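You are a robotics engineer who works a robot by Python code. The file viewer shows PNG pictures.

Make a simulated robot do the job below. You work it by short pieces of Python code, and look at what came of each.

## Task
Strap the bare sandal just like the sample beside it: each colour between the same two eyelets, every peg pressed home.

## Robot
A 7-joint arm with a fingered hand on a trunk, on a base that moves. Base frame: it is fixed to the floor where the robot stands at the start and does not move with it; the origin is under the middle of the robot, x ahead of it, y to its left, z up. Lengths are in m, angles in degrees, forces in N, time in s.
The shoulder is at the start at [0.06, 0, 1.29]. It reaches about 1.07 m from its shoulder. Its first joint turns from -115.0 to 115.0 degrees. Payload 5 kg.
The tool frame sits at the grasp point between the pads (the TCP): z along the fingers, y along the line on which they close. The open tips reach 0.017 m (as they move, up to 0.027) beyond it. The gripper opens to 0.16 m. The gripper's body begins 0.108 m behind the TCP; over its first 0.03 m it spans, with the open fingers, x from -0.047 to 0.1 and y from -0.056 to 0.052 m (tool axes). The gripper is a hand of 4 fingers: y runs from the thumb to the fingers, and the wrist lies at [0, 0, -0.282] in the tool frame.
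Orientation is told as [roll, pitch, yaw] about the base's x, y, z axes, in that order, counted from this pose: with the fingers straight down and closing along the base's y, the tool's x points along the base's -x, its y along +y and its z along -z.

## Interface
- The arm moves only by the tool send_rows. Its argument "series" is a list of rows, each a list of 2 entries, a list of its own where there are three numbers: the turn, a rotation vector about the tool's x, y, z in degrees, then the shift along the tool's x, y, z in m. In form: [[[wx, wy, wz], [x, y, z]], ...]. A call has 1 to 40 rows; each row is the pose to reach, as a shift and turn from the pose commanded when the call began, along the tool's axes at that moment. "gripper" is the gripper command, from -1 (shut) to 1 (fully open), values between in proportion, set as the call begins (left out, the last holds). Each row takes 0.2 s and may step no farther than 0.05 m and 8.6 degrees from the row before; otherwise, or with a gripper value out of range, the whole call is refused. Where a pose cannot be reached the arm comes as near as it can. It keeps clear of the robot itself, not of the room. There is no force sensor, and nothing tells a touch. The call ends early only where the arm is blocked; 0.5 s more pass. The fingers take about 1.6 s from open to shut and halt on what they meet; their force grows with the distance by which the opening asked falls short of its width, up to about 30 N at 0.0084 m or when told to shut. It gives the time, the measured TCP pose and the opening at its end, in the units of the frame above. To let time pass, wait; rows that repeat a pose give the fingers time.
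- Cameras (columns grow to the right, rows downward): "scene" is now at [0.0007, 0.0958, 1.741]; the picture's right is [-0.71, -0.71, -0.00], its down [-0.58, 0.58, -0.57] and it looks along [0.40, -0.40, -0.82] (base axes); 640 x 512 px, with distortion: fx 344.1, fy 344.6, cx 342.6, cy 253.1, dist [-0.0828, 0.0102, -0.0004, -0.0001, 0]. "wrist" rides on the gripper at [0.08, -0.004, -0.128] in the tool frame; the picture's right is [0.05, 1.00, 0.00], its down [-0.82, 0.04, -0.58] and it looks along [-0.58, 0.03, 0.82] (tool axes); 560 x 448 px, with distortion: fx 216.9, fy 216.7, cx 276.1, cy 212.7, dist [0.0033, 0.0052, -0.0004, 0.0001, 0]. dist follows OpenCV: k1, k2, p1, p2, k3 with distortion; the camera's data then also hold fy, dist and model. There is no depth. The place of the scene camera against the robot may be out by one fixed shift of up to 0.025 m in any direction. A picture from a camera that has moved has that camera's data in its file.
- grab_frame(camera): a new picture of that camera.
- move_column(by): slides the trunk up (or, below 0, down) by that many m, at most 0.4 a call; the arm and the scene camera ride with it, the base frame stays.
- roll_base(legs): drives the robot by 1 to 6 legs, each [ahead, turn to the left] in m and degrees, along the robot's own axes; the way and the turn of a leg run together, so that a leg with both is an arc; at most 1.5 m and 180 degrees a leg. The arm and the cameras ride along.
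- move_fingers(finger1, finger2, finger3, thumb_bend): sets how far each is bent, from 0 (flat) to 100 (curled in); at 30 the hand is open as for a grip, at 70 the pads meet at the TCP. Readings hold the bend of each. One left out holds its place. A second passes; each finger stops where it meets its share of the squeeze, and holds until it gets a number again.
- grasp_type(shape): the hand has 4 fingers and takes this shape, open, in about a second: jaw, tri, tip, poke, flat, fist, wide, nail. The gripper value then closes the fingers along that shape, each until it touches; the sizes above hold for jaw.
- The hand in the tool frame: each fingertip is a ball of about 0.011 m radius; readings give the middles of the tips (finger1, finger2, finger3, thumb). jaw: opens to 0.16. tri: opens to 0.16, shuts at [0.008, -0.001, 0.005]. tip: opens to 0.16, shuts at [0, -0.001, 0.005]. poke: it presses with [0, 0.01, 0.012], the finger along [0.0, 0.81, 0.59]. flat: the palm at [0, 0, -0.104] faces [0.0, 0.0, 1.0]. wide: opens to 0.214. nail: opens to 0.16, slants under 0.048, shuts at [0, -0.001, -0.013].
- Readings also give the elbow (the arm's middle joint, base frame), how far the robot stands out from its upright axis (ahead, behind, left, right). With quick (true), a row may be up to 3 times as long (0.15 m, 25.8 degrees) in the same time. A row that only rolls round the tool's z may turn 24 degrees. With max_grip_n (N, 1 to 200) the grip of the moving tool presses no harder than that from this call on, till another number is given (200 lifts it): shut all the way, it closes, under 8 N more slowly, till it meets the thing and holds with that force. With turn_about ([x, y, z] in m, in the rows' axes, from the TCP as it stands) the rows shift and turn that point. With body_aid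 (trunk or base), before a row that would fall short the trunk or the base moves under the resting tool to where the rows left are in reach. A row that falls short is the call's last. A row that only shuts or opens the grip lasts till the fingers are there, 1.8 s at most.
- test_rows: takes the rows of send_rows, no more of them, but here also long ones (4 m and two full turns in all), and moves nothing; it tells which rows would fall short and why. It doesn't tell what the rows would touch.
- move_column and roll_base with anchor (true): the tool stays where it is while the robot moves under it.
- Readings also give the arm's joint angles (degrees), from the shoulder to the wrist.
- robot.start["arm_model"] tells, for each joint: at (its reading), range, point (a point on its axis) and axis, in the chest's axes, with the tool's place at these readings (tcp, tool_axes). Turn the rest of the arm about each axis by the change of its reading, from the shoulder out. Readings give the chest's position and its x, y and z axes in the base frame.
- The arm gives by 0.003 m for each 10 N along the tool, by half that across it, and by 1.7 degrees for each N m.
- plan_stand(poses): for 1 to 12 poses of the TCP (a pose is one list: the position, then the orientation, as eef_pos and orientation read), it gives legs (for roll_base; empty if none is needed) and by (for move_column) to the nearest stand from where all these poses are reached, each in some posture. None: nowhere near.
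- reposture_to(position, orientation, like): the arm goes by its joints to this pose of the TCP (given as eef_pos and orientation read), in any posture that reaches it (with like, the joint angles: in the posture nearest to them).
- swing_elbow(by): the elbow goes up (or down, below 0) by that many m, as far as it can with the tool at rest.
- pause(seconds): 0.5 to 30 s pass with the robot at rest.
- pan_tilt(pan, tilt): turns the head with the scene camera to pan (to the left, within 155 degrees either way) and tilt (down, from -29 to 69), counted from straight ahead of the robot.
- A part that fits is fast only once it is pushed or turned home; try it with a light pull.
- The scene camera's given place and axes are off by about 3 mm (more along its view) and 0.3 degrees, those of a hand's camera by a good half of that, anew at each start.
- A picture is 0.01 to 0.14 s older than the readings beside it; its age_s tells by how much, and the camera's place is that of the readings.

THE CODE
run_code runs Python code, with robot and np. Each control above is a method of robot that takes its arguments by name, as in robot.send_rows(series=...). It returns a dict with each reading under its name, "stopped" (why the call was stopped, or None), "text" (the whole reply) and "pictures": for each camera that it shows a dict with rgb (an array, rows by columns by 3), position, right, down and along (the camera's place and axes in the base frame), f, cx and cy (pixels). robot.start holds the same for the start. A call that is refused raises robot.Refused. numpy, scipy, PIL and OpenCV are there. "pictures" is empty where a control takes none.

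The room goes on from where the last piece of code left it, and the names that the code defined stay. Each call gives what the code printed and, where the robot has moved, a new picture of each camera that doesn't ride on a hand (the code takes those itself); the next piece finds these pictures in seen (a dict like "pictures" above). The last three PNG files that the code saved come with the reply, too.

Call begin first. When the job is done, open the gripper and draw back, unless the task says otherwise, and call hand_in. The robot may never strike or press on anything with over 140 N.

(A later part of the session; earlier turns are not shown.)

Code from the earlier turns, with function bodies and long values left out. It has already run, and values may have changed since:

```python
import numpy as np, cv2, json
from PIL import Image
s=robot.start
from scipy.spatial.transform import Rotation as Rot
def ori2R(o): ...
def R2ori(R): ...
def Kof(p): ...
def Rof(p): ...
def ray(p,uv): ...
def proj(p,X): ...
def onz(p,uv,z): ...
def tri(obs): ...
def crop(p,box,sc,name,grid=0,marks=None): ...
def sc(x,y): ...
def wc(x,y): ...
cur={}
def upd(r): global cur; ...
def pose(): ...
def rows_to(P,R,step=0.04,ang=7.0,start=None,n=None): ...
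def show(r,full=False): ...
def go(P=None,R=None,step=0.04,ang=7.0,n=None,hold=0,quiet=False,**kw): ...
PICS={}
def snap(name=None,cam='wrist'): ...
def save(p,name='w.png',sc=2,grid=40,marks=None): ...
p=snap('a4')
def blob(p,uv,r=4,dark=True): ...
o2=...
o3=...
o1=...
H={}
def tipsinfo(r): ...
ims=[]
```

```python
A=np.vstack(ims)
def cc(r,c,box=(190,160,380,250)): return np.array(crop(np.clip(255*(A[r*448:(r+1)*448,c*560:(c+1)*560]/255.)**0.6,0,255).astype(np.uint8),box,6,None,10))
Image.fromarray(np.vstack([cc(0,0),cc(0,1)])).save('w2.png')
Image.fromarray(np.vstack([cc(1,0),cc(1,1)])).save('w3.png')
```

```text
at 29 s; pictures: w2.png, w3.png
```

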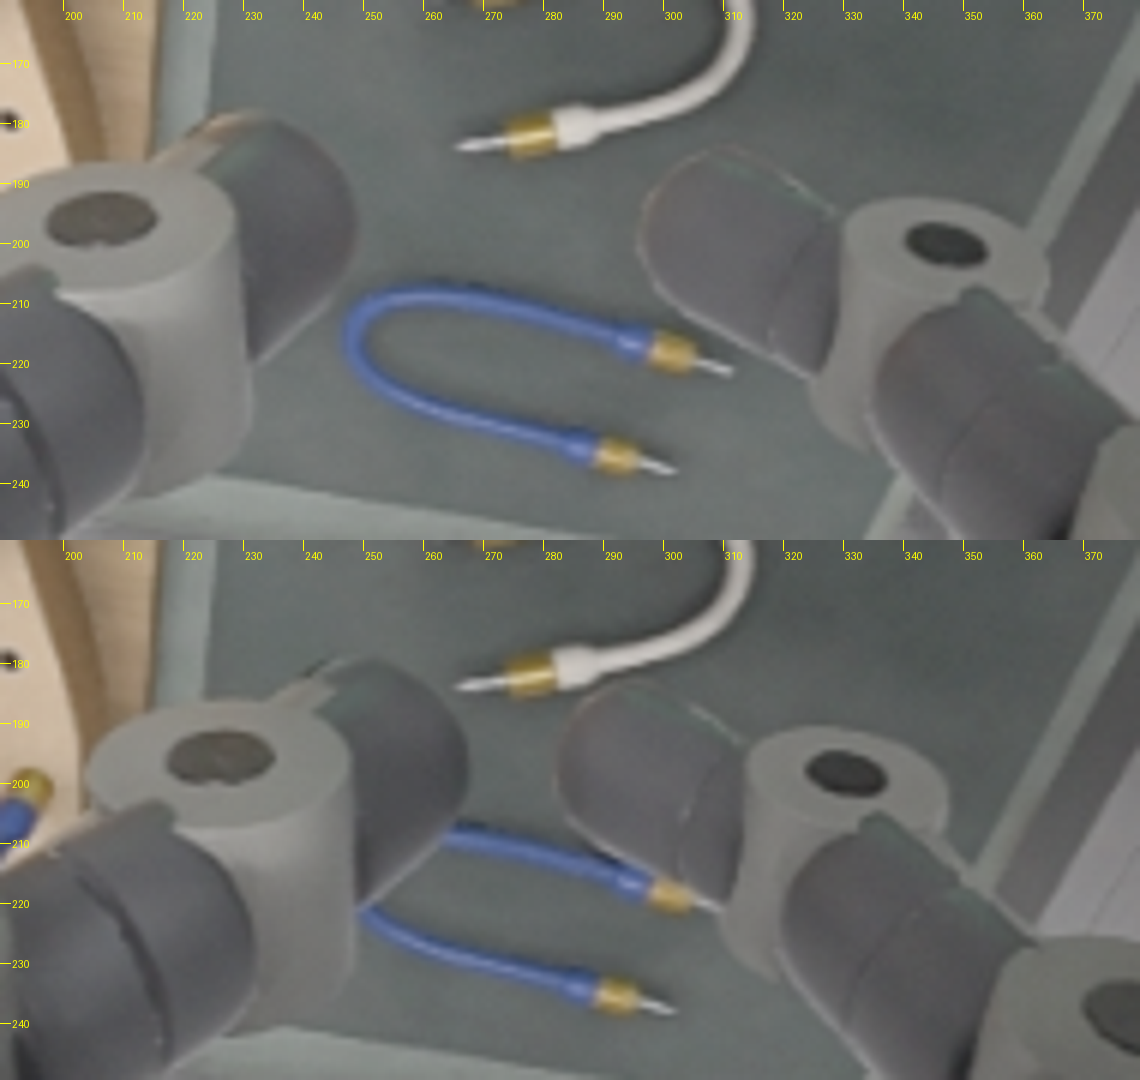

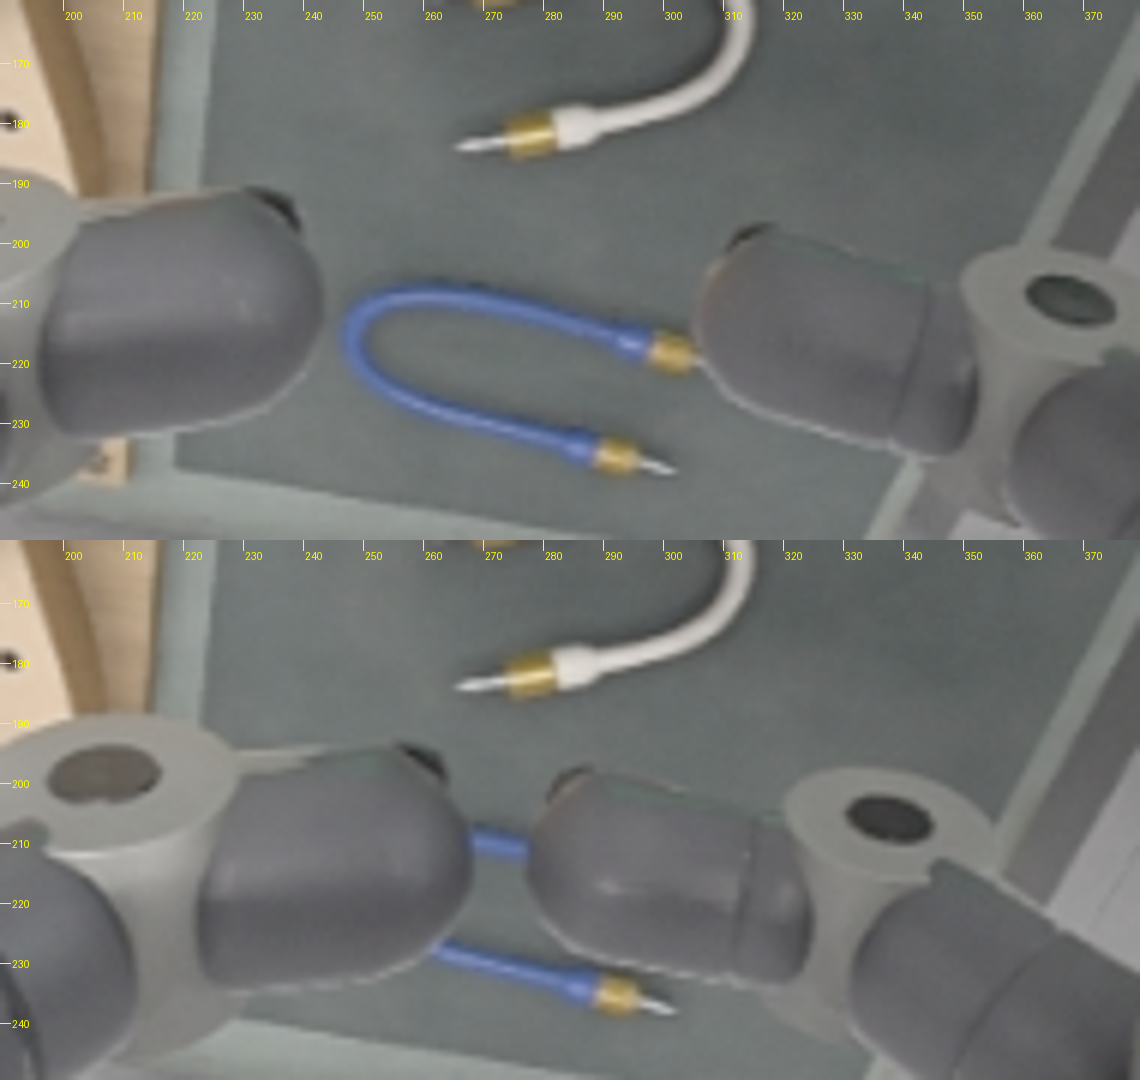

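```python
r=upd(robot.grasp_type(shape='tip'))
a3,a4,a2,a1=PICS['a3'],PICS['a4'],PICS['a2'],PICS['a1']
for nm,obs in {
 'red near ferr':[(a4,(289.5,37.5)),(a3,(422,34.5)),(a2,(468,52.5))],
 'red far ferr':[(a4,(293.5,88.3)),(a3,(412,82)),(a2,(456,93.5))],
 'white near ferr':[(a4,(274.5,134.5)),(a3,(383,125.5)),(a2,(425,132.5))],
 'white near tip':[(a4,(258.5,137.7)),(a3,(366,129.5)),(a2,(408.5,136))],
 'white far ferr':[(a4,(281.5,167.2)),(a3,(381,156.5))],
 'screw':[(a4,(196.5,234)),(a3,(283,221)),(a2,(323,221))],
 }.items():
    X,e=tri(obs); print(nm,X.round(4),e)
for uv in [(339,266),(150,248),(90,229),(0,217)]: print(onz(a4,uv,0.85).round(3))
for uv in [(0,177),(100,194),(200,210),(340,237)]: print(onz(a2,uv,0.85).round(3))
for uv in [(308.5,212),(297.5,232.5),(320.5,215.5),(246,210)]: print('blue',onz(a4,uv,0.857).round(4))
for uv in [(200,24),(320,55),(488,99)]: print('front',onz(a1,uv,0.85).round(3))
```

```text
red near ferr [ 0.4216 -0.215   0.8623] [array([0.1, 0.7]), array([-1. ,  0.9]), array([ 1.2, -1.3])]
red far ferr [ 0.4603 -0.2077  0.8628] [array([-0. ,  0.7]), array([-0.2,  0.3]), array([ 0.5, -0.8])]
white near ferr [ 0.5058 -0.2242  0.8631] [array([0.1, 0.7]), array([-0.4,  0.2]), array([ 0.5, -0.8])]
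white near tip [ 0.5117 -0.2421  0.8599] [array([0.2, 1.2]), array([-0.4, -0.1]), array([ 0.5, -1. ])]
white far ferr [ 0.5431 -0.214   0.864 ] [array([0. , 0.2]), array([-0. , -0.2])]
screw [ 0.6565 -0.3338  0.8641] [array([-0.1,  0.4]), array([0.3, 0.4]), array([-0.3, -0.8])]
[ 0.729 -0.1    0.85 ]
[ 0.703 -0.421  0.85 ]
[ 0.667 -0.502  0.85 ]
[ 0.65  -0.621  0.85 ]
[ 0.609 -0.839  0.85 ]
[ 0.632 -0.702  0.85 ]
[ 0.656 -0.544  0.85 ]
[ 0.705 -0.29   0.85 ]
blue [ 0.6114 -0.171   0.857 ]
blue [ 0.6503 -0.1824  0.857 ]
blue [ 0.6166 -0.1529  0.857 ]
blue [ 0.6129 -0.2596  0.857 ]
front [ 0.3   -0.544  0.85 ]
front [ 0.329 -0.353  0.85 ]
front [ 0.379 -0.042  0.85 ]
at 30 s; pictures: scene
```

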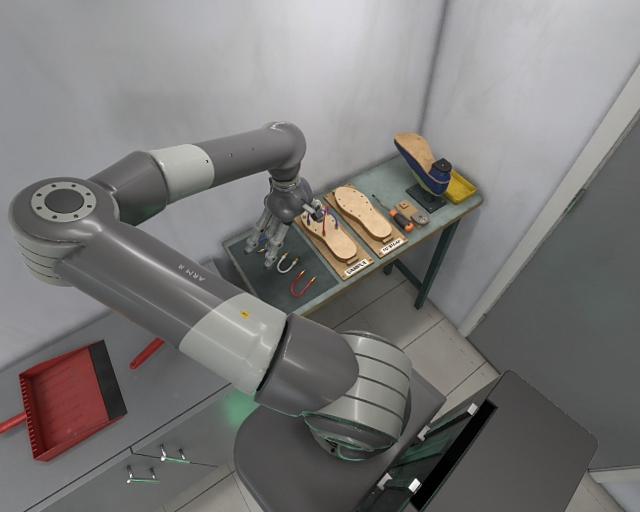

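```python
AM=s['arm_model']
def fk(J,chest=None):
    chest=np.array(cur['chest position']) if chest is None else chest
    T=np.eye(4); pts=[]
    for j,a,pt,ax in zip(J,AM['at'],AM['point'],AM['axis']):
        ax=np.array(ax)/np.linalg.norm(ax); pt=np.array(pt)
        pts.append((T@np.r_[pt,1])[:3]+chest)
        M=np.eye(4); M[:3,:3]=Rot.from_rotvec(ax*np.radians(j-a)).as_matrix(); M[:3,3]=pt-M[:3,:3]@pt
        T=T@M
    return (T@np.r_[AM['tcp'],1])[:3]+chest, T[:3,:3]@np.array(AM['tool_axes']).T, np.array(pts)
print(fk(cur['joint angles'])[0],cur['eef_pos'])
def look(name):
    r=upd(robot.pause(seconds=0.6)); show(r); return snap(name)
look('b0')
go([0.45,-0.30,1.08],[0,0,45]); 
go([0.48,-0.40,1.05],[0,0,90]); p=look('b1'); save(p,'w2.png')
print(robot.test_rows(series=rows_to([0.50,-0.48,1.02],ori2R([0,35,171])))['text'])
```

```text
[ 0.48023265 -0.21851064  1.02013181] [0.479, -0.2195, 1.0215]
t 30.6 pos [0.4791, -0.2195, 1.0215] ori [-0.1, 0.1, 0.0] gap 0.1592 stop None | err mm [-0.9  0.5  1.5] [-0.1  0.1  0. ] J [-29.5, 66.7, -77.3, 117.2, 50.4, 81.5, 164.6]
t 32.5 pos [0.4498, -0.2998, 1.0795] ori [0.2, 0.1, 45.0] gap 0.1592 stop None | err mm [-0.2  0.2 -0.5] [ 0.1  0.2 -0. ] J [-16.7, 51.7, -73.2, 112.7, 36.1, 74.8, 122.0]
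t 34.3 pos [0.48, -0.399, 1.049] ori [0.3, -0.1, 90.2] gap 0.1592 stop None | err mm [ 0.  1. -1.] [0.1 0.3 0.2] J [5.3, 52.5, -55.9, 95.6, 29.6, 70.7, 82.8]
t 34.9 pos [0.4796, -0.3987, 1.0494] ori [0.2, 0.1, 90.0] gap 0.1592 stop None | err mm [-0.4  1.3 -0.6] [-0.1  0.2 -0. ] J [5.2, 52.4, -56.0, 95.7, 29.8, 70.5, 83.0]
every row is in reach
fingertips at the last pose, as now bent (base frame): [[0.497, -0.605, 1.049], [0.49, -0.569, 1.014], [0.448, -0.598, 1.015], [0.517, -0.389, 1.017]]
at 35 s; pictures: scene, w2.png
```

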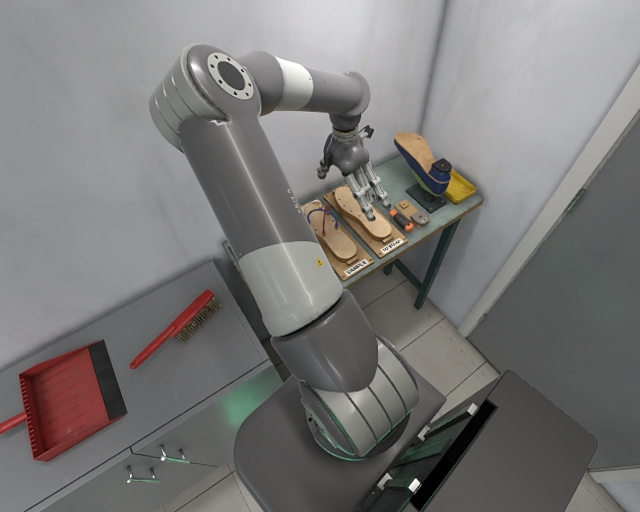

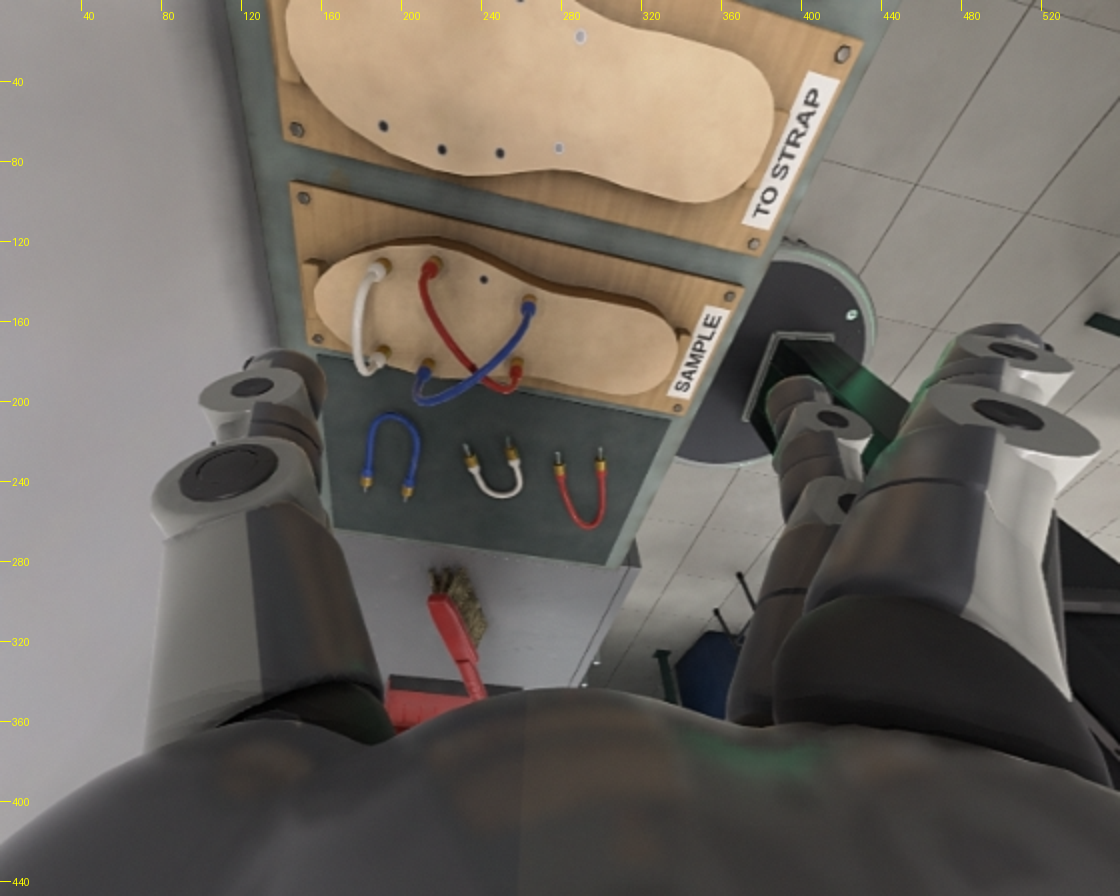

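```python
go([0.50,-0.47,1.03],[0,35,171]); p=look('b2'); save(p,'w2.png')
go([0.53,-0.49,0.96],[0,35,171]); p=look('b3'); save(p,'w3.png')
print(robot.test_rows(series=rows_to([0.54,-0.49,0.95],ori2R([0,58,171])))['text'])
```

```text
t 37.9 pos [0.4997, -0.4699, 1.0298] ori [0.5, 35.1, 171.0] gap 0.1592 stop None | err mm [-0.3  0.1 -0.2] [-0.4 -0.  -0.3] J [46.0, 39.9, -14.4, 107.4, 71.0, 39.3, -37.1]
t 38.5 pos [0.4995, -0.4701, 1.0298] ori [0.3, 35.0, 170.9] gap 0.1592 stop None | err mm [-0.5 -0.1 -0.2] [-0.2  0.  -0.3] J [46.0, 39.9, -14.4, 107.5, 71.1, 39.2, -37.0]
t 39.3 pos [0.53, -0.4907, 0.9603] ori [0.1, 34.9, 170.9] gap 0.1591 stop None | err mm [ 0.  -0.7  0.3] [-0.1  0.1 -0.2] J [46.9, 50.9, -12.0, 98.8, 76.4, 37.7, -40.1]
t 39.9 pos [0.5301, -0.491, 0.9601] ori [0.2, 34.9, 170.9] gap 0.1591 stop None | err mm [ 0.1 -1.   0.1] [-0.1  0.1 -0.2] J [46.9, 50.9, -11.9, 98.9, 76.8, 37.5, -40.3]
every row is in reach
fingertips at the last pose, as now bent (base frame): [[0.525, -0.613, 0.983], [0.532, -0.58, 0.946], [0.493, -0.609, 0.933], [0.558, -0.399, 0.948]]
at 40 s; pictures: scene, w2.png, w3.png
```

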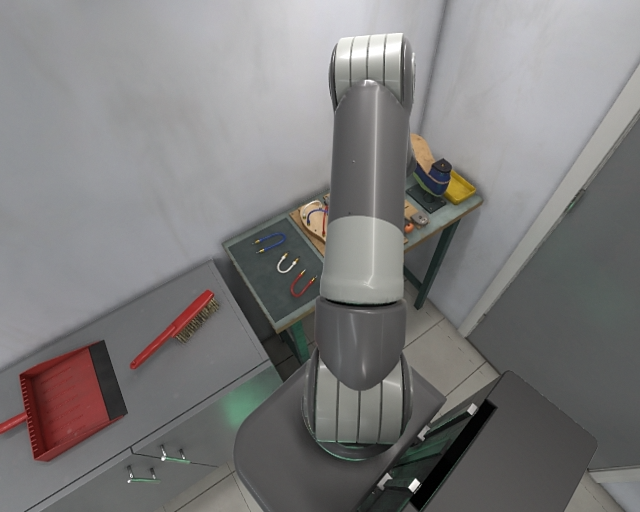

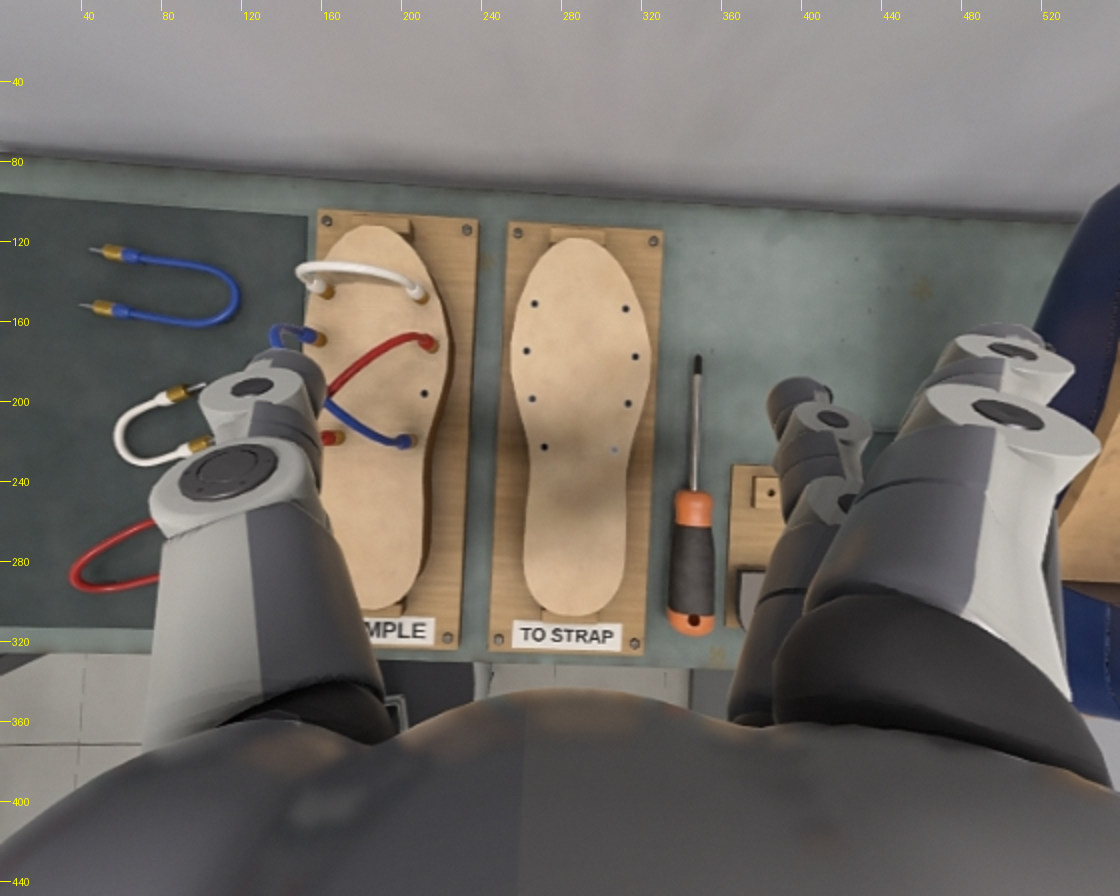

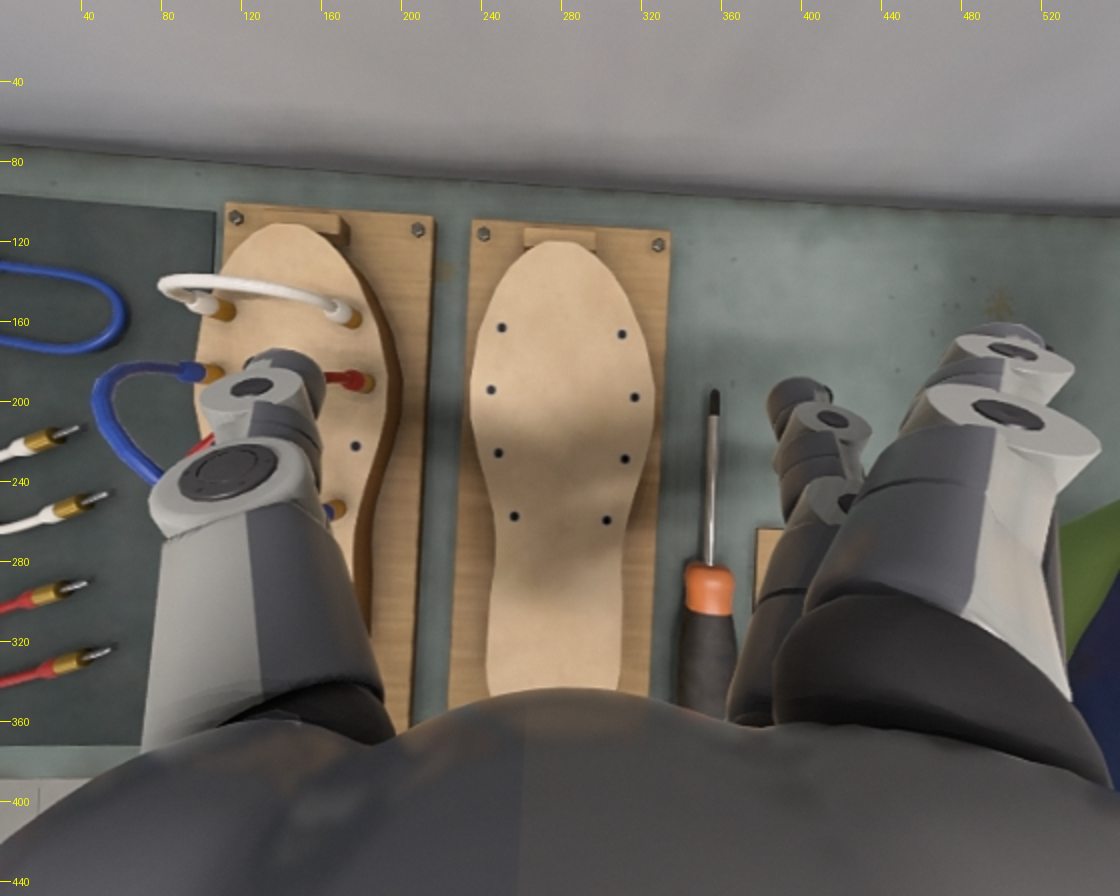

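```python
go([0.53,-0.49,0.98],[0,35,171],gripper=-0.4)
row=[]
for f1,f3 in [(100,100),(85,85),(45,45)]:
    r=upd(robot.move_fingers(finger1=f1,finger3=f3)); r=upd(robot.pause(seconds=1)); tipsinfo(r); row.append(snap()['rgb'])
r=go(gripper=-0.4,hold=5); tipsinfo(r); row.append(snap()['rgb'])
Image.fromarray(np.vstack([np.hstack(row[:2]),np.hstack(row[2:])])).save('w.png')
go([0.55,-0.49,0.94],[0,55,171]); p=look('b4'); save(p,'w2.png')
```

```text
t 40.5 pos [0.5309, -0.4899, 0.9791] ori [0.2, 34.9, 170.9] gap 0.137 stop None | err mm [ 0.9  0.1 -0.9] [-0.1  0.1 -0.2] J [46.2, 48.6, -12.9, 99.7, 74.1, 38.2, -37.5]
fingers gap 0.0698 bend [65.0, 50.0, 65.0, 45.0] [[0.0301, 0.0132, 0.0145], [0.0003, 0.0517, 0.006], [-0.0296, 0.0176, 0.0116], [0.0004, -0.0648, 0.0043]]
fingers gap 0.0496 bend [79.0, 50.0, 85.0, 45.0] [[0.0304, -0.0091, -0.0062], [0.0003, 0.0517, 0.006], [-0.0302, -0.0156, -0.0201], [0.0004, -0.0648, 0.0043]]
fingers gap 0.114 bend [45.0, 50.0, 45.0, 45.0] [[0.0305, 0.0591, 0.006], [0.0003, 0.0517, 0.006], [-0.0306, 0.0601, 0.0061], [0.0004, -0.0648, 0.0043]]
t 49.3 pos [0.5306, -0.4902, 0.9791] ori [0.2, 34.9, 170.9] gap 0.0481 stop None | err mm [ 0.6 -0.2 -0.9] [-0.1  0.1 -0.2] J [46.2, 48.6, -12.9, 99.6, 74.1, 38.3, -37.5]
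tip gap 0.0481 bend [1.0, 58.0, 2.0, 58.0] [[0.0302, 0.1254, -0.0151], [0.0003, 0.0344, 0.0059], [-0.0301, 0.1229, -0.0121], [-0.0006, -0.0371, 0.0035]]
t 50.4 pos [0.5505, -0.4903, 0.941] ori [0.3, 55.0, 171.1] gap 0.0483 stop None | err mm [ 0.5 -0.3  1. ] [-0.2  0.  -0.1] J [58.2, 58.6, -2.0, 101.2, 101.1, 52.9, -80.8]
t 51.0 pos [0.5504, -0.4892, 0.9404] ori [0.1, 55.0, 170.9] gap 0.0483 stop None | err mm [0.4 0.8 0.4] [-0.1  0.  -0.2] J [58.3, 58.7, -2.0, 101.3, 101.2, 53.0, -80.8]
at 51 s; pictures: scene, w.png, w2.png
```

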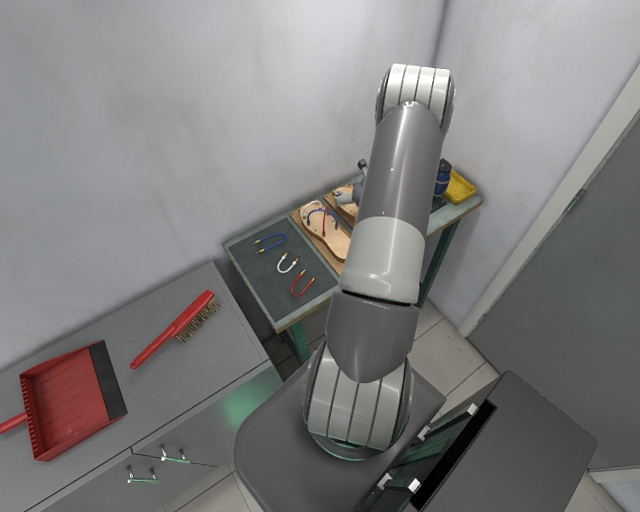

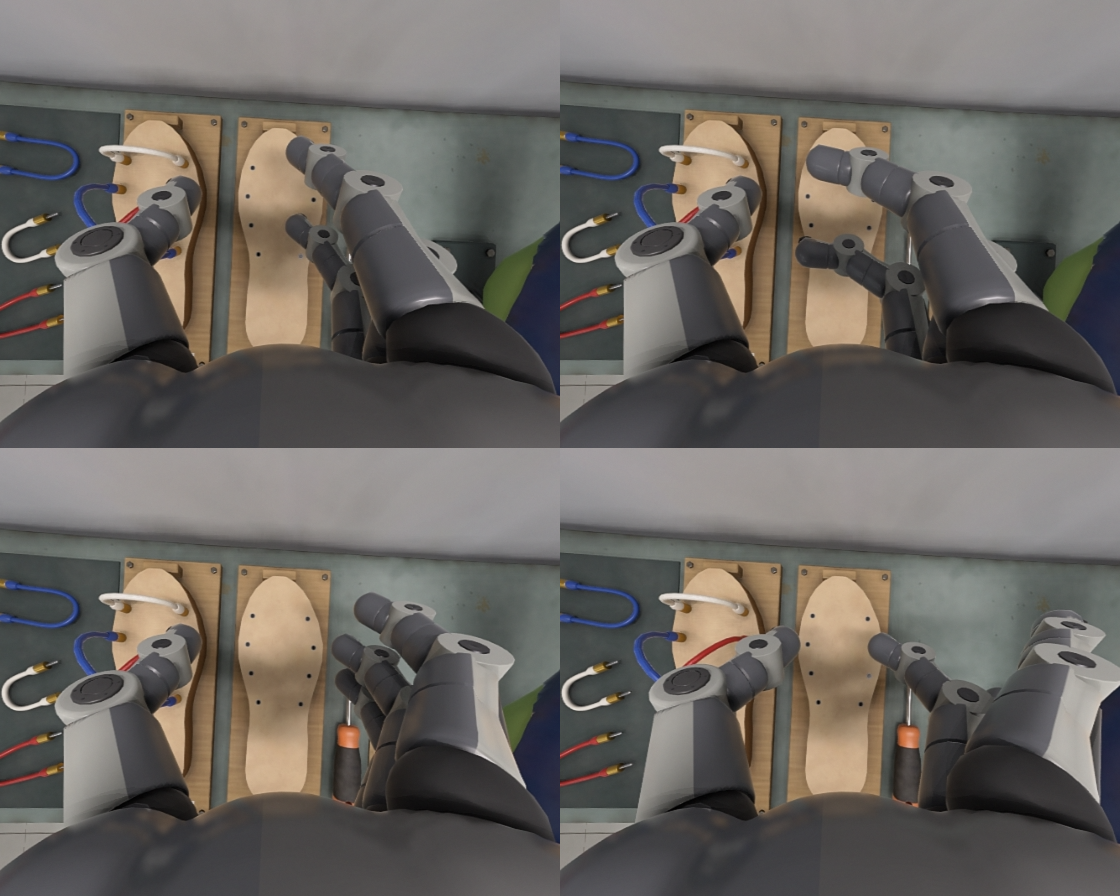

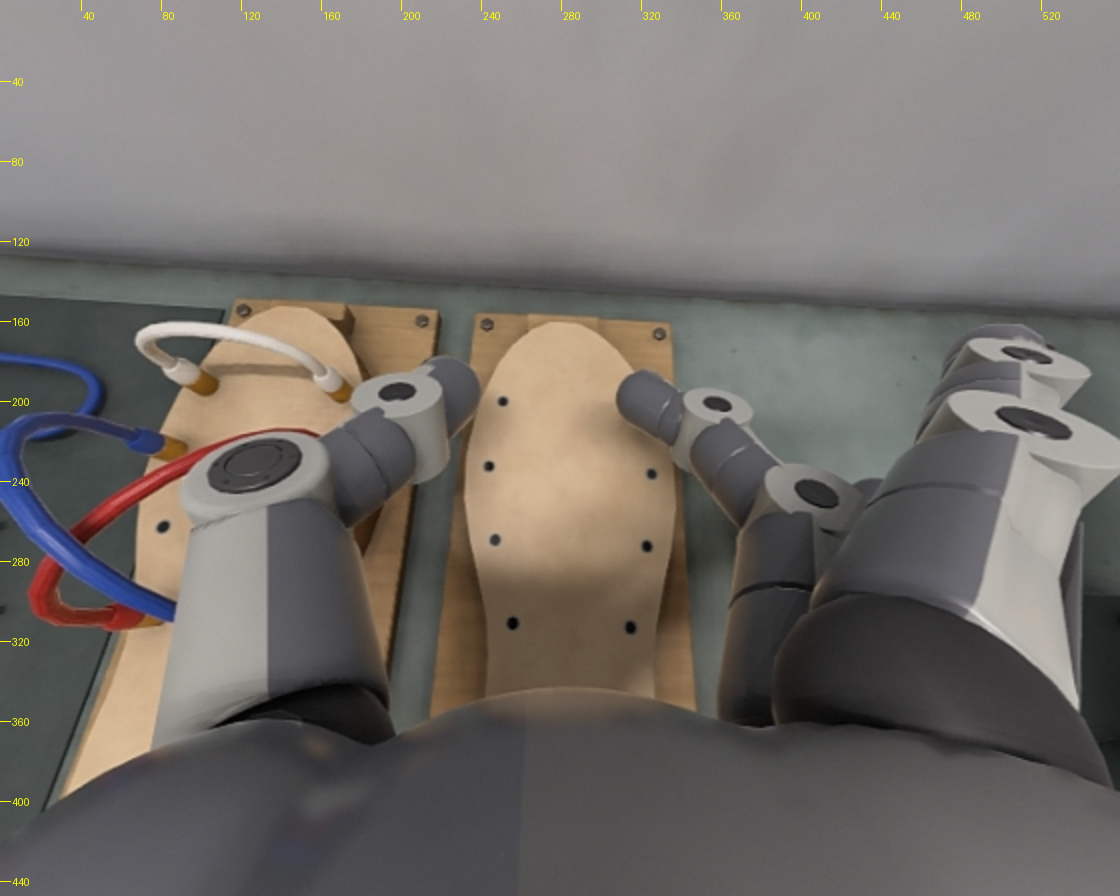

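```python
print('shoe',tri([(a1,(59,98)),(PICS['b2'],(533,291))]))
for uv in [(93,130),(93,190),(85,215),(80,60),(67,150)]:
    print(uv,[onz(a1,uv,z).round(3) for z in (0.93,0.97,1.0)])
go([0.52,-0.50,0.945],[0,45,185],gripper=-0.2); p=look('b5'); 
go([0.56,-0.505,0.93],[0,50,165]); p=look('b6'); 
go([0.52,-0.49,0.96],[0,15,150]); p=look('b7'); 
Image.fromarray(np.vstack([np.hstack([PICS['b5']['rgb'],PICS['b6']['rgb']]),np.hstack([PICS['b7']['rgb'],PICS['b0']['rgb']])])).save('w.png')
```

```text
shoe (array([ 0.39258385, -0.69039159,  0.99040994]), [array([-1.6,  0.6]), array([-3. ,  0.3])])
(93, 130) [array([ 0.446, -0.712,  0.93 ]), array([ 0.434, -0.68 ,  0.97 ]), array([ 0.425, -0.656,  1.   ])]
(93, 190) [array([ 0.558, -0.76 ,  0.93 ]), array([ 0.533, -0.723,  0.97 ]), array([ 0.515, -0.695,  1.   ])]
(85, 215) [array([ 0.618, -0.801,  0.93 ]), array([ 0.587, -0.759,  0.97 ]), array([ 0.564, -0.728,  1.   ])]
(80, 60) [array([ 0.354, -0.689,  0.93 ]), array([ 0.352, -0.66 ,  0.97 ]), array([ 0.351, -0.637,  1.   ])]
(67, 150) [array([ 0.482, -0.769,  0.93 ]), array([ 0.466, -0.731,  0.97 ]), array([ 0.454, -0.702,  1.   ])]
t 52.0 pos [0.5197, -0.4996, 0.9454] ori [-0.4, 45.0, -175.3] gap 0.0639 stop None | err mm [-0.3  0.4  0.4] [ 0.3  0.  -0. ] J [57.4, 57.9, -7.8, 92.2, 69.8, 54.8, -61.0]
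t 52.6 pos [0.5197, -0.4996, 0.9452] ori [-0.2, 45.0, -175.4] gap 0.0639 stop None | err mm [-0.3  0.4  0.2] [ 0.1  0.  -0.3] J [57.4, 57.9, -7.8, 92.2, 69.9, 54.8, -61.0]
t 53.6 pos [0.5597, -0.5055, 0.9287] ori [0.0, 50.2, 165.3] gap 0.064 stop None | err mm [-0.3 -0.5 -1.3] [-0.1 -0.2  0.3] J [54.3, 58.4, -3.4, 99.4, 107.6, 44.2, -73.8]
t 54.2 pos [0.5604, -0.5028, 0.9293] ori [-0.1, 50.0, 165.0] gap 0.064 stop None | err mm [ 0.4  2.2 -0.7] [ 0.1 -0.   0.1] J [54.2, 58.3, -3.5, 99.5, 107.9, 44.2, -73.9]
t 55.9 pos [0.5204, -0.4917, 0.9611] ori [0.2, 15.3, 149.9] gap 0.064 stop None | err mm [ 0.4 -1.7  1.1] [-0.3 -0.2 -0.2] J [26.3, 54.8, -32.0, 90.8, 44.8, 41.4, 21.3]
t 56.5 pos [0.5206, -0.4912, 0.9609] ori [0.3, 15.3, 150.0] gap 0.064 stop None | err mm [ 0.6 -1.2  0.9] [-0.4 -0.1 -0.1] J [26.2, 54.8, -32.1, 90.7, 44.7, 41.5, 21.3]
at 57 s; pictures: scene, w.png
```

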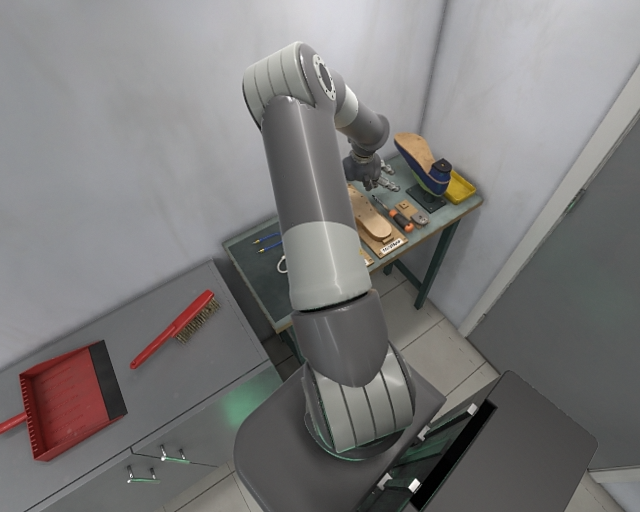

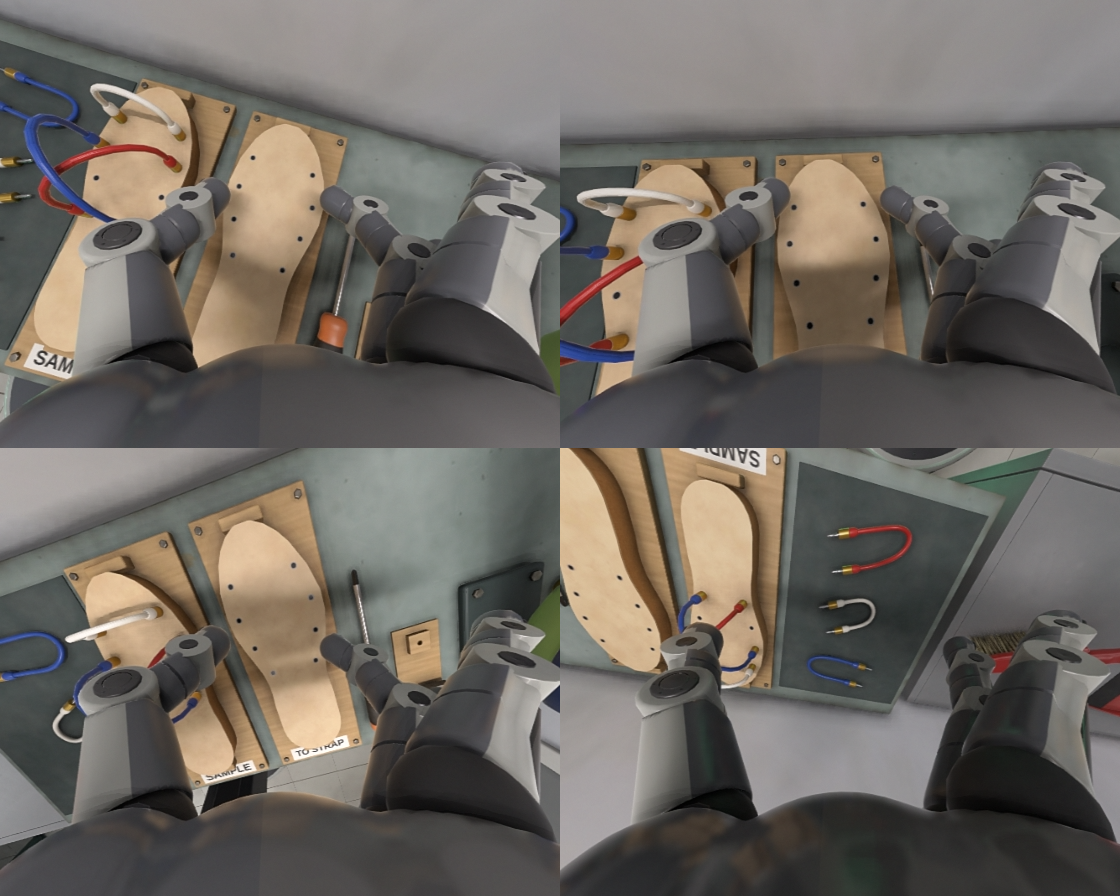

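```python
from scipy.optimize import least_squares
def findholes(p,H,r=6,skip=()):
    out={}
    g=p['rgb'][:,:,0].astype(float)
    for k,X in H.items():
        if k in skip: continue
        uv=proj(p,X)[0]
        if not(10<uv[0]<550 and 10<uv[1]<438): continue
        x0,y0=int(round(uv[0])),int(round(uv[1]))
        w=cv2.GaussianBlur(g,(0,0),1.2)[y0-r:y0+r+1,x0-r:x0+r+1]
        iy,ix=np.unravel_index(w.argmin(),w.shape)
        if ix in(0,2*r) or iy in (0,2*r): continue
        b=blob(p,(x0-r+ix,y0-r+iy),4)
        ring=[g[int(round(b[1]+5*np.sin(t))),int(round(b[0]+5*np.cos(t)))] for t in np.linspace(0,6.28,16)]
        if min(ring)>110 and np.median(ring)-w.min()>35: out[k]=b
    return out
names=['a1','a2','a3','b0','b1','b2','b3','b4','b5','b6','b7']
OB={n:findholes(PICS[n],H,5) for n in names}
print({n:len(o) for n,o in OB.items()})
def camfix(p,m,dp=np.zeros(6)):
    # m: mount correction in camera axes (rotvec rad, shift m); dp: tool pose error (world rot about TCP, shift)
    q=dict(p); Rc=Rof(p); c=np.array(p['position'])+Rc@m[3:]; Rc=Rc@Rot.from_rotvec(m[:3]).as_matrix()
    D=Rot.from_rotvec(dp[:3]).as_matrix(); t=p['tcp'][0]
    c=t+D@(c-t)+dp[3:]; Rc=D@Rc
    q['position']=c;q['right'],q['down'],q['along']=Rc.T; return q
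keys=list(H)
def res(x):
    m=x[:6];Hs=x[6:30].reshape(8,3);dp=x[30:].reshape(-1,6);o=[m[:3]/0.004,m[3:]/0.002]
    for i,n in enumerate(names):
        q=camfix(PICS[n],m,dp[i])
        for k,uv in OB[n].items(): o.append((proj(q,Hs[keys.index(k)])[0]-uv)/0.15)
        o+= [dp[i,:3]/0.002,dp[i,3:]/0.0005]
    return np.concatenate(o)
x0=np.r_[np.zeros(6),np.array([H[k] for k in keys]).ravel(),np.zeros(6*len(names))]
sol=least_squares(res,x0,x_scale=0.001,loss='soft_l1')
MNT=sol.x[:6];print('mount',np.degrees(MNT[:3]).round(2),(MNT[3:]*1000).round(2))
H={k:sol.x[6+3*i:9+3*i] for i,k in enumerate(keys)}
for k in H: print(k,H[k].round(4))
cov=np.linalg.inv(sol.jac.T@sol.jac); print(np.sqrt(np.diag(cov))[:12]*1000)
for i,n in enumerate(names):
    dp=sol.x[30+6*i:36+6*i];p=PICS[n];q=camfix(p,MNT,dp)
    print(n,np.degrees(dp[:3]).round(2),(dp[3:]*1000).round(2),'cmd-meas',((p['cmd'][0]-p['tcp'][0])*1000).round(1),'rms',np.sqrt(np.mean([(proj(q,H[k])[0]-uv)**2 for k,uv in OB[n].items()])).round(2))
```

```text
{'a1': 3, 'a2': 8, 'a3': 8, 'b0': 7, 'b1': 3, 'b2': 7, 'b3': 8, 'b4': 5, 'b5': 8, 'b6': 4, 'b7': 8}
mount [ 0.19 -0.   -0.03] [0.88 0.19 1.57]
R4 [ 0.4694 -0.5151  0.8886]
R3 [ 0.4996 -0.5281  0.8886]
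R2 [ 0.5304 -0.5367  0.8888]
R1 [ 0.5633 -0.5339  0.8888]
L4 [ 0.4773 -0.4683  0.8887]
L3 [ 0.5103 -0.4641  0.8887]
L2 [ 0.5427 -0.4642  0.8887]
L1 [ 0.5735 -0.4732  0.8888]
[2.10364364 1.7304589  2.69512772 0.54738075 0.64768039 0.93555093
 0.4917325  0.4849651  0.95074914 0.48682722 0.47684812 0.95207029]
a1 [0.1  0.01 0.01] [-0.05  0.35 -0.06] cmd-meas [ 0.5 -1.7 -0.2] rms 0.04
a2 [-0.01  0.03  0.02] [-0.54 -0.12  0.03] cmd-meas [ 0.3 -1.7 -1. ] rms 0.04
a3 [-0.04 -0.06  0.01] [0.58 0.07 0.24] cmd-meas [ 0.7 -0.3  0.6] rms 0.03
b0 [-0.06  0.05 -0.03] [-0.16 -0.2   0.07] cmd-meas [ 0.9 -0.5 -1.5] rms 0.03
b1 [ 0.01 -0.03 -0.01] [0.13 0.09 0.08] cmd-meas [ 0.4 -1.3  0.6] rms 0.03
b2 [-0.06  0.   -0.05] [-0.02 -0.55  0.1 ] cmd-meas [0.5 0.1 0.2] rms 0.03
b3 [ 0.04  0.02 -0.01] [-0.13  0.73 -0.37] cmd-meas [-0.1  1.  -0.1] rms 0.04
b4 [-0.01 -0.    0.01] [-0.1  -0.36 -0.23] cmd-meas [-0.4 -0.8 -0.4] rms 0.05
b5 [ 0.03 -0.02 -0.03] [ 0.13  0.65 -0.66] cmd-meas [ 0.3 -0.4 -0.2] rms 0.05
b6 [-0.01 -0.01  0.06] [0.55 0.2  0.11] cmd-meas [-0.4 -2.2  0.7] rms 0.04
b7 [-0.03  0.02  0.02] [-0.19 -1.4   0.53] cmd-meas [-0.6  1.2 -0.9] rms 0.11
at 57 s; pictures: none, as the robot has not moved
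```

```python
def cf(p): return camfix(p,MNT)
def toolcam(p):
    q=cf(p); P,R=p['tcp']; o=dict(q); o['position']=R.T@(q['position']-P)
    for k in('right','down','along'): o[k]=R.T@q[k]
    return o
TC=toolcam(PICS['b4']); print({k:np.round(TC[k],4) for k in('position','right','down','along')})
def onplane(p,uv,n,d0):
    o,d=ray(p,uv); n=np.array(n,float); return o+d*(d0-n@o)/(n@d)
for nm,uv,x in [('f2 dip',(331,198),.011),('f2 pip',(380,241),.012),('th dip',(224,196),.013),('th pip',(138,232),.015),('f1 dip',(513,177),.041),('f1 pip',(516,211),.042)]:
    print(nm,onplane(TC,uv,[1,0,0],x).round(4))
go([0.52,-0.42,1.04],[0,15,171])
go([0.52,-0.24,1.02],[0,15,200],gripper=-0.2)
go([0.53,-0.20,0.95],[0,25,200]); p=look('c1'); save(p,'w2.png')
go([0.49,-0.20,0.94],[0,10,245]); p=look('c2'); save(p,'w3.png')
go([0.50,-0.20,0.93],[0,-10,285]); p=look('c3'); save(p,'w4.png')
```

```text
{'position': array([ 0.079 , -0.0016, -0.129 ]), 'right': array([5.110e-02, 9.987e-01, 8.000e-04]), 'down': array([-0.8177,  0.0422, -0.574 ]), 'along': array([-0.5733,  0.0287,  0.8188])}
f2 dip [ 0.011   0.0359 -0.0134]
f2 pip [ 0.012   0.0508 -0.0529]
th dip [ 0.013  -0.0287 -0.02  ]
th pip [ 0.015  -0.0584 -0.0566]
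f1 dip [ 0.041   0.1069 -0.0389]
f1 pip [ 0.042   0.0795 -0.0693]
t 57.9 pos [0.5206, -0.4188, 1.0408] ori [0.0, 15.2, 171.2] gap 0.064 stop None | err mm [0.6 1.2 0.8] [-0.  -0.2  0.2] J [24.3, 40.9, -29.3, 99.8, 34.5, 46.0, 5.9]
t 59.5 pos [0.5199, -0.2397, 1.02] ori [0.2, 15.0, -160.4] gap 0.064 stop None | err mm [-0.1  0.3  0. ] [-0.2 -0.1 -0.5] J [18.8, 31.4, -17.6, 117.6, 35.6, 35.2, -10.5]
t 60.6 pos [0.5309, -0.2008, 0.9553] ori [2.7, 23.9, -158.8] gap 0.064 stop None | err mm [ 0.9 -0.8  5.3] [-2.7  0.2  0.1] J [39.5, 37.8, 7.7, 124.3, 78.3, 15.3, -48.6]
t 61.2 pos [0.5308, -0.2015, 0.956] ori [3.2, 23.8, -159.0] gap 0.064 stop None | err mm [ 0.8 -1.5  6. ] [-3.1  0.1 -0.3] J [39.6, 37.7, 7.9, 124.4, 79.1, 14.9, -49.0]
t 63.0 pos [0.4913, -0.2, 0.9401] ori [0.2, 10.2, -114.8] gap 0.064 stop None | err mm [1.3 0.  0.1] [ 0.1 -0.3  0.2] J [22.9, 40.6, -9.4, 115.7, 26.1, 34.2, -45.3]
t 63.6 pos [0.4911, -0.2003, 0.9399] ori [0.1, 10.3, -115.1] gap 0.064 stop None | err mm [ 1.1 -0.3 -0.1] [ 0.2 -0.2 -0.1] J [22.8, 40.6, -9.5, 115.6, 26.1, 34.2, -45.0]
t 65.5 pos [0.5004, -0.1998, 0.9308] ori [-0.1, -9.7, -74.7] gap 0.064 stop None | err mm [0.4 0.2 0.8] [0.3 0.2 0.3] J [4.1, 41.5, -17.7, 119.4, 7.7, 18.0, -48.4]
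t 66.1 pos [0.5005, -0.1993, 0.9308] ori [-0.1, -9.9, -74.9] gap 0.064 stop None | err mm [0.5 0.7 0.8] [0.1 0.1 0.1] J [4.0, 41.5, -17.8, 119.4, 7.8, 18.1, -48.3]
at 66 s; pictures: scene, w2.png, w3.png, w4.png
```

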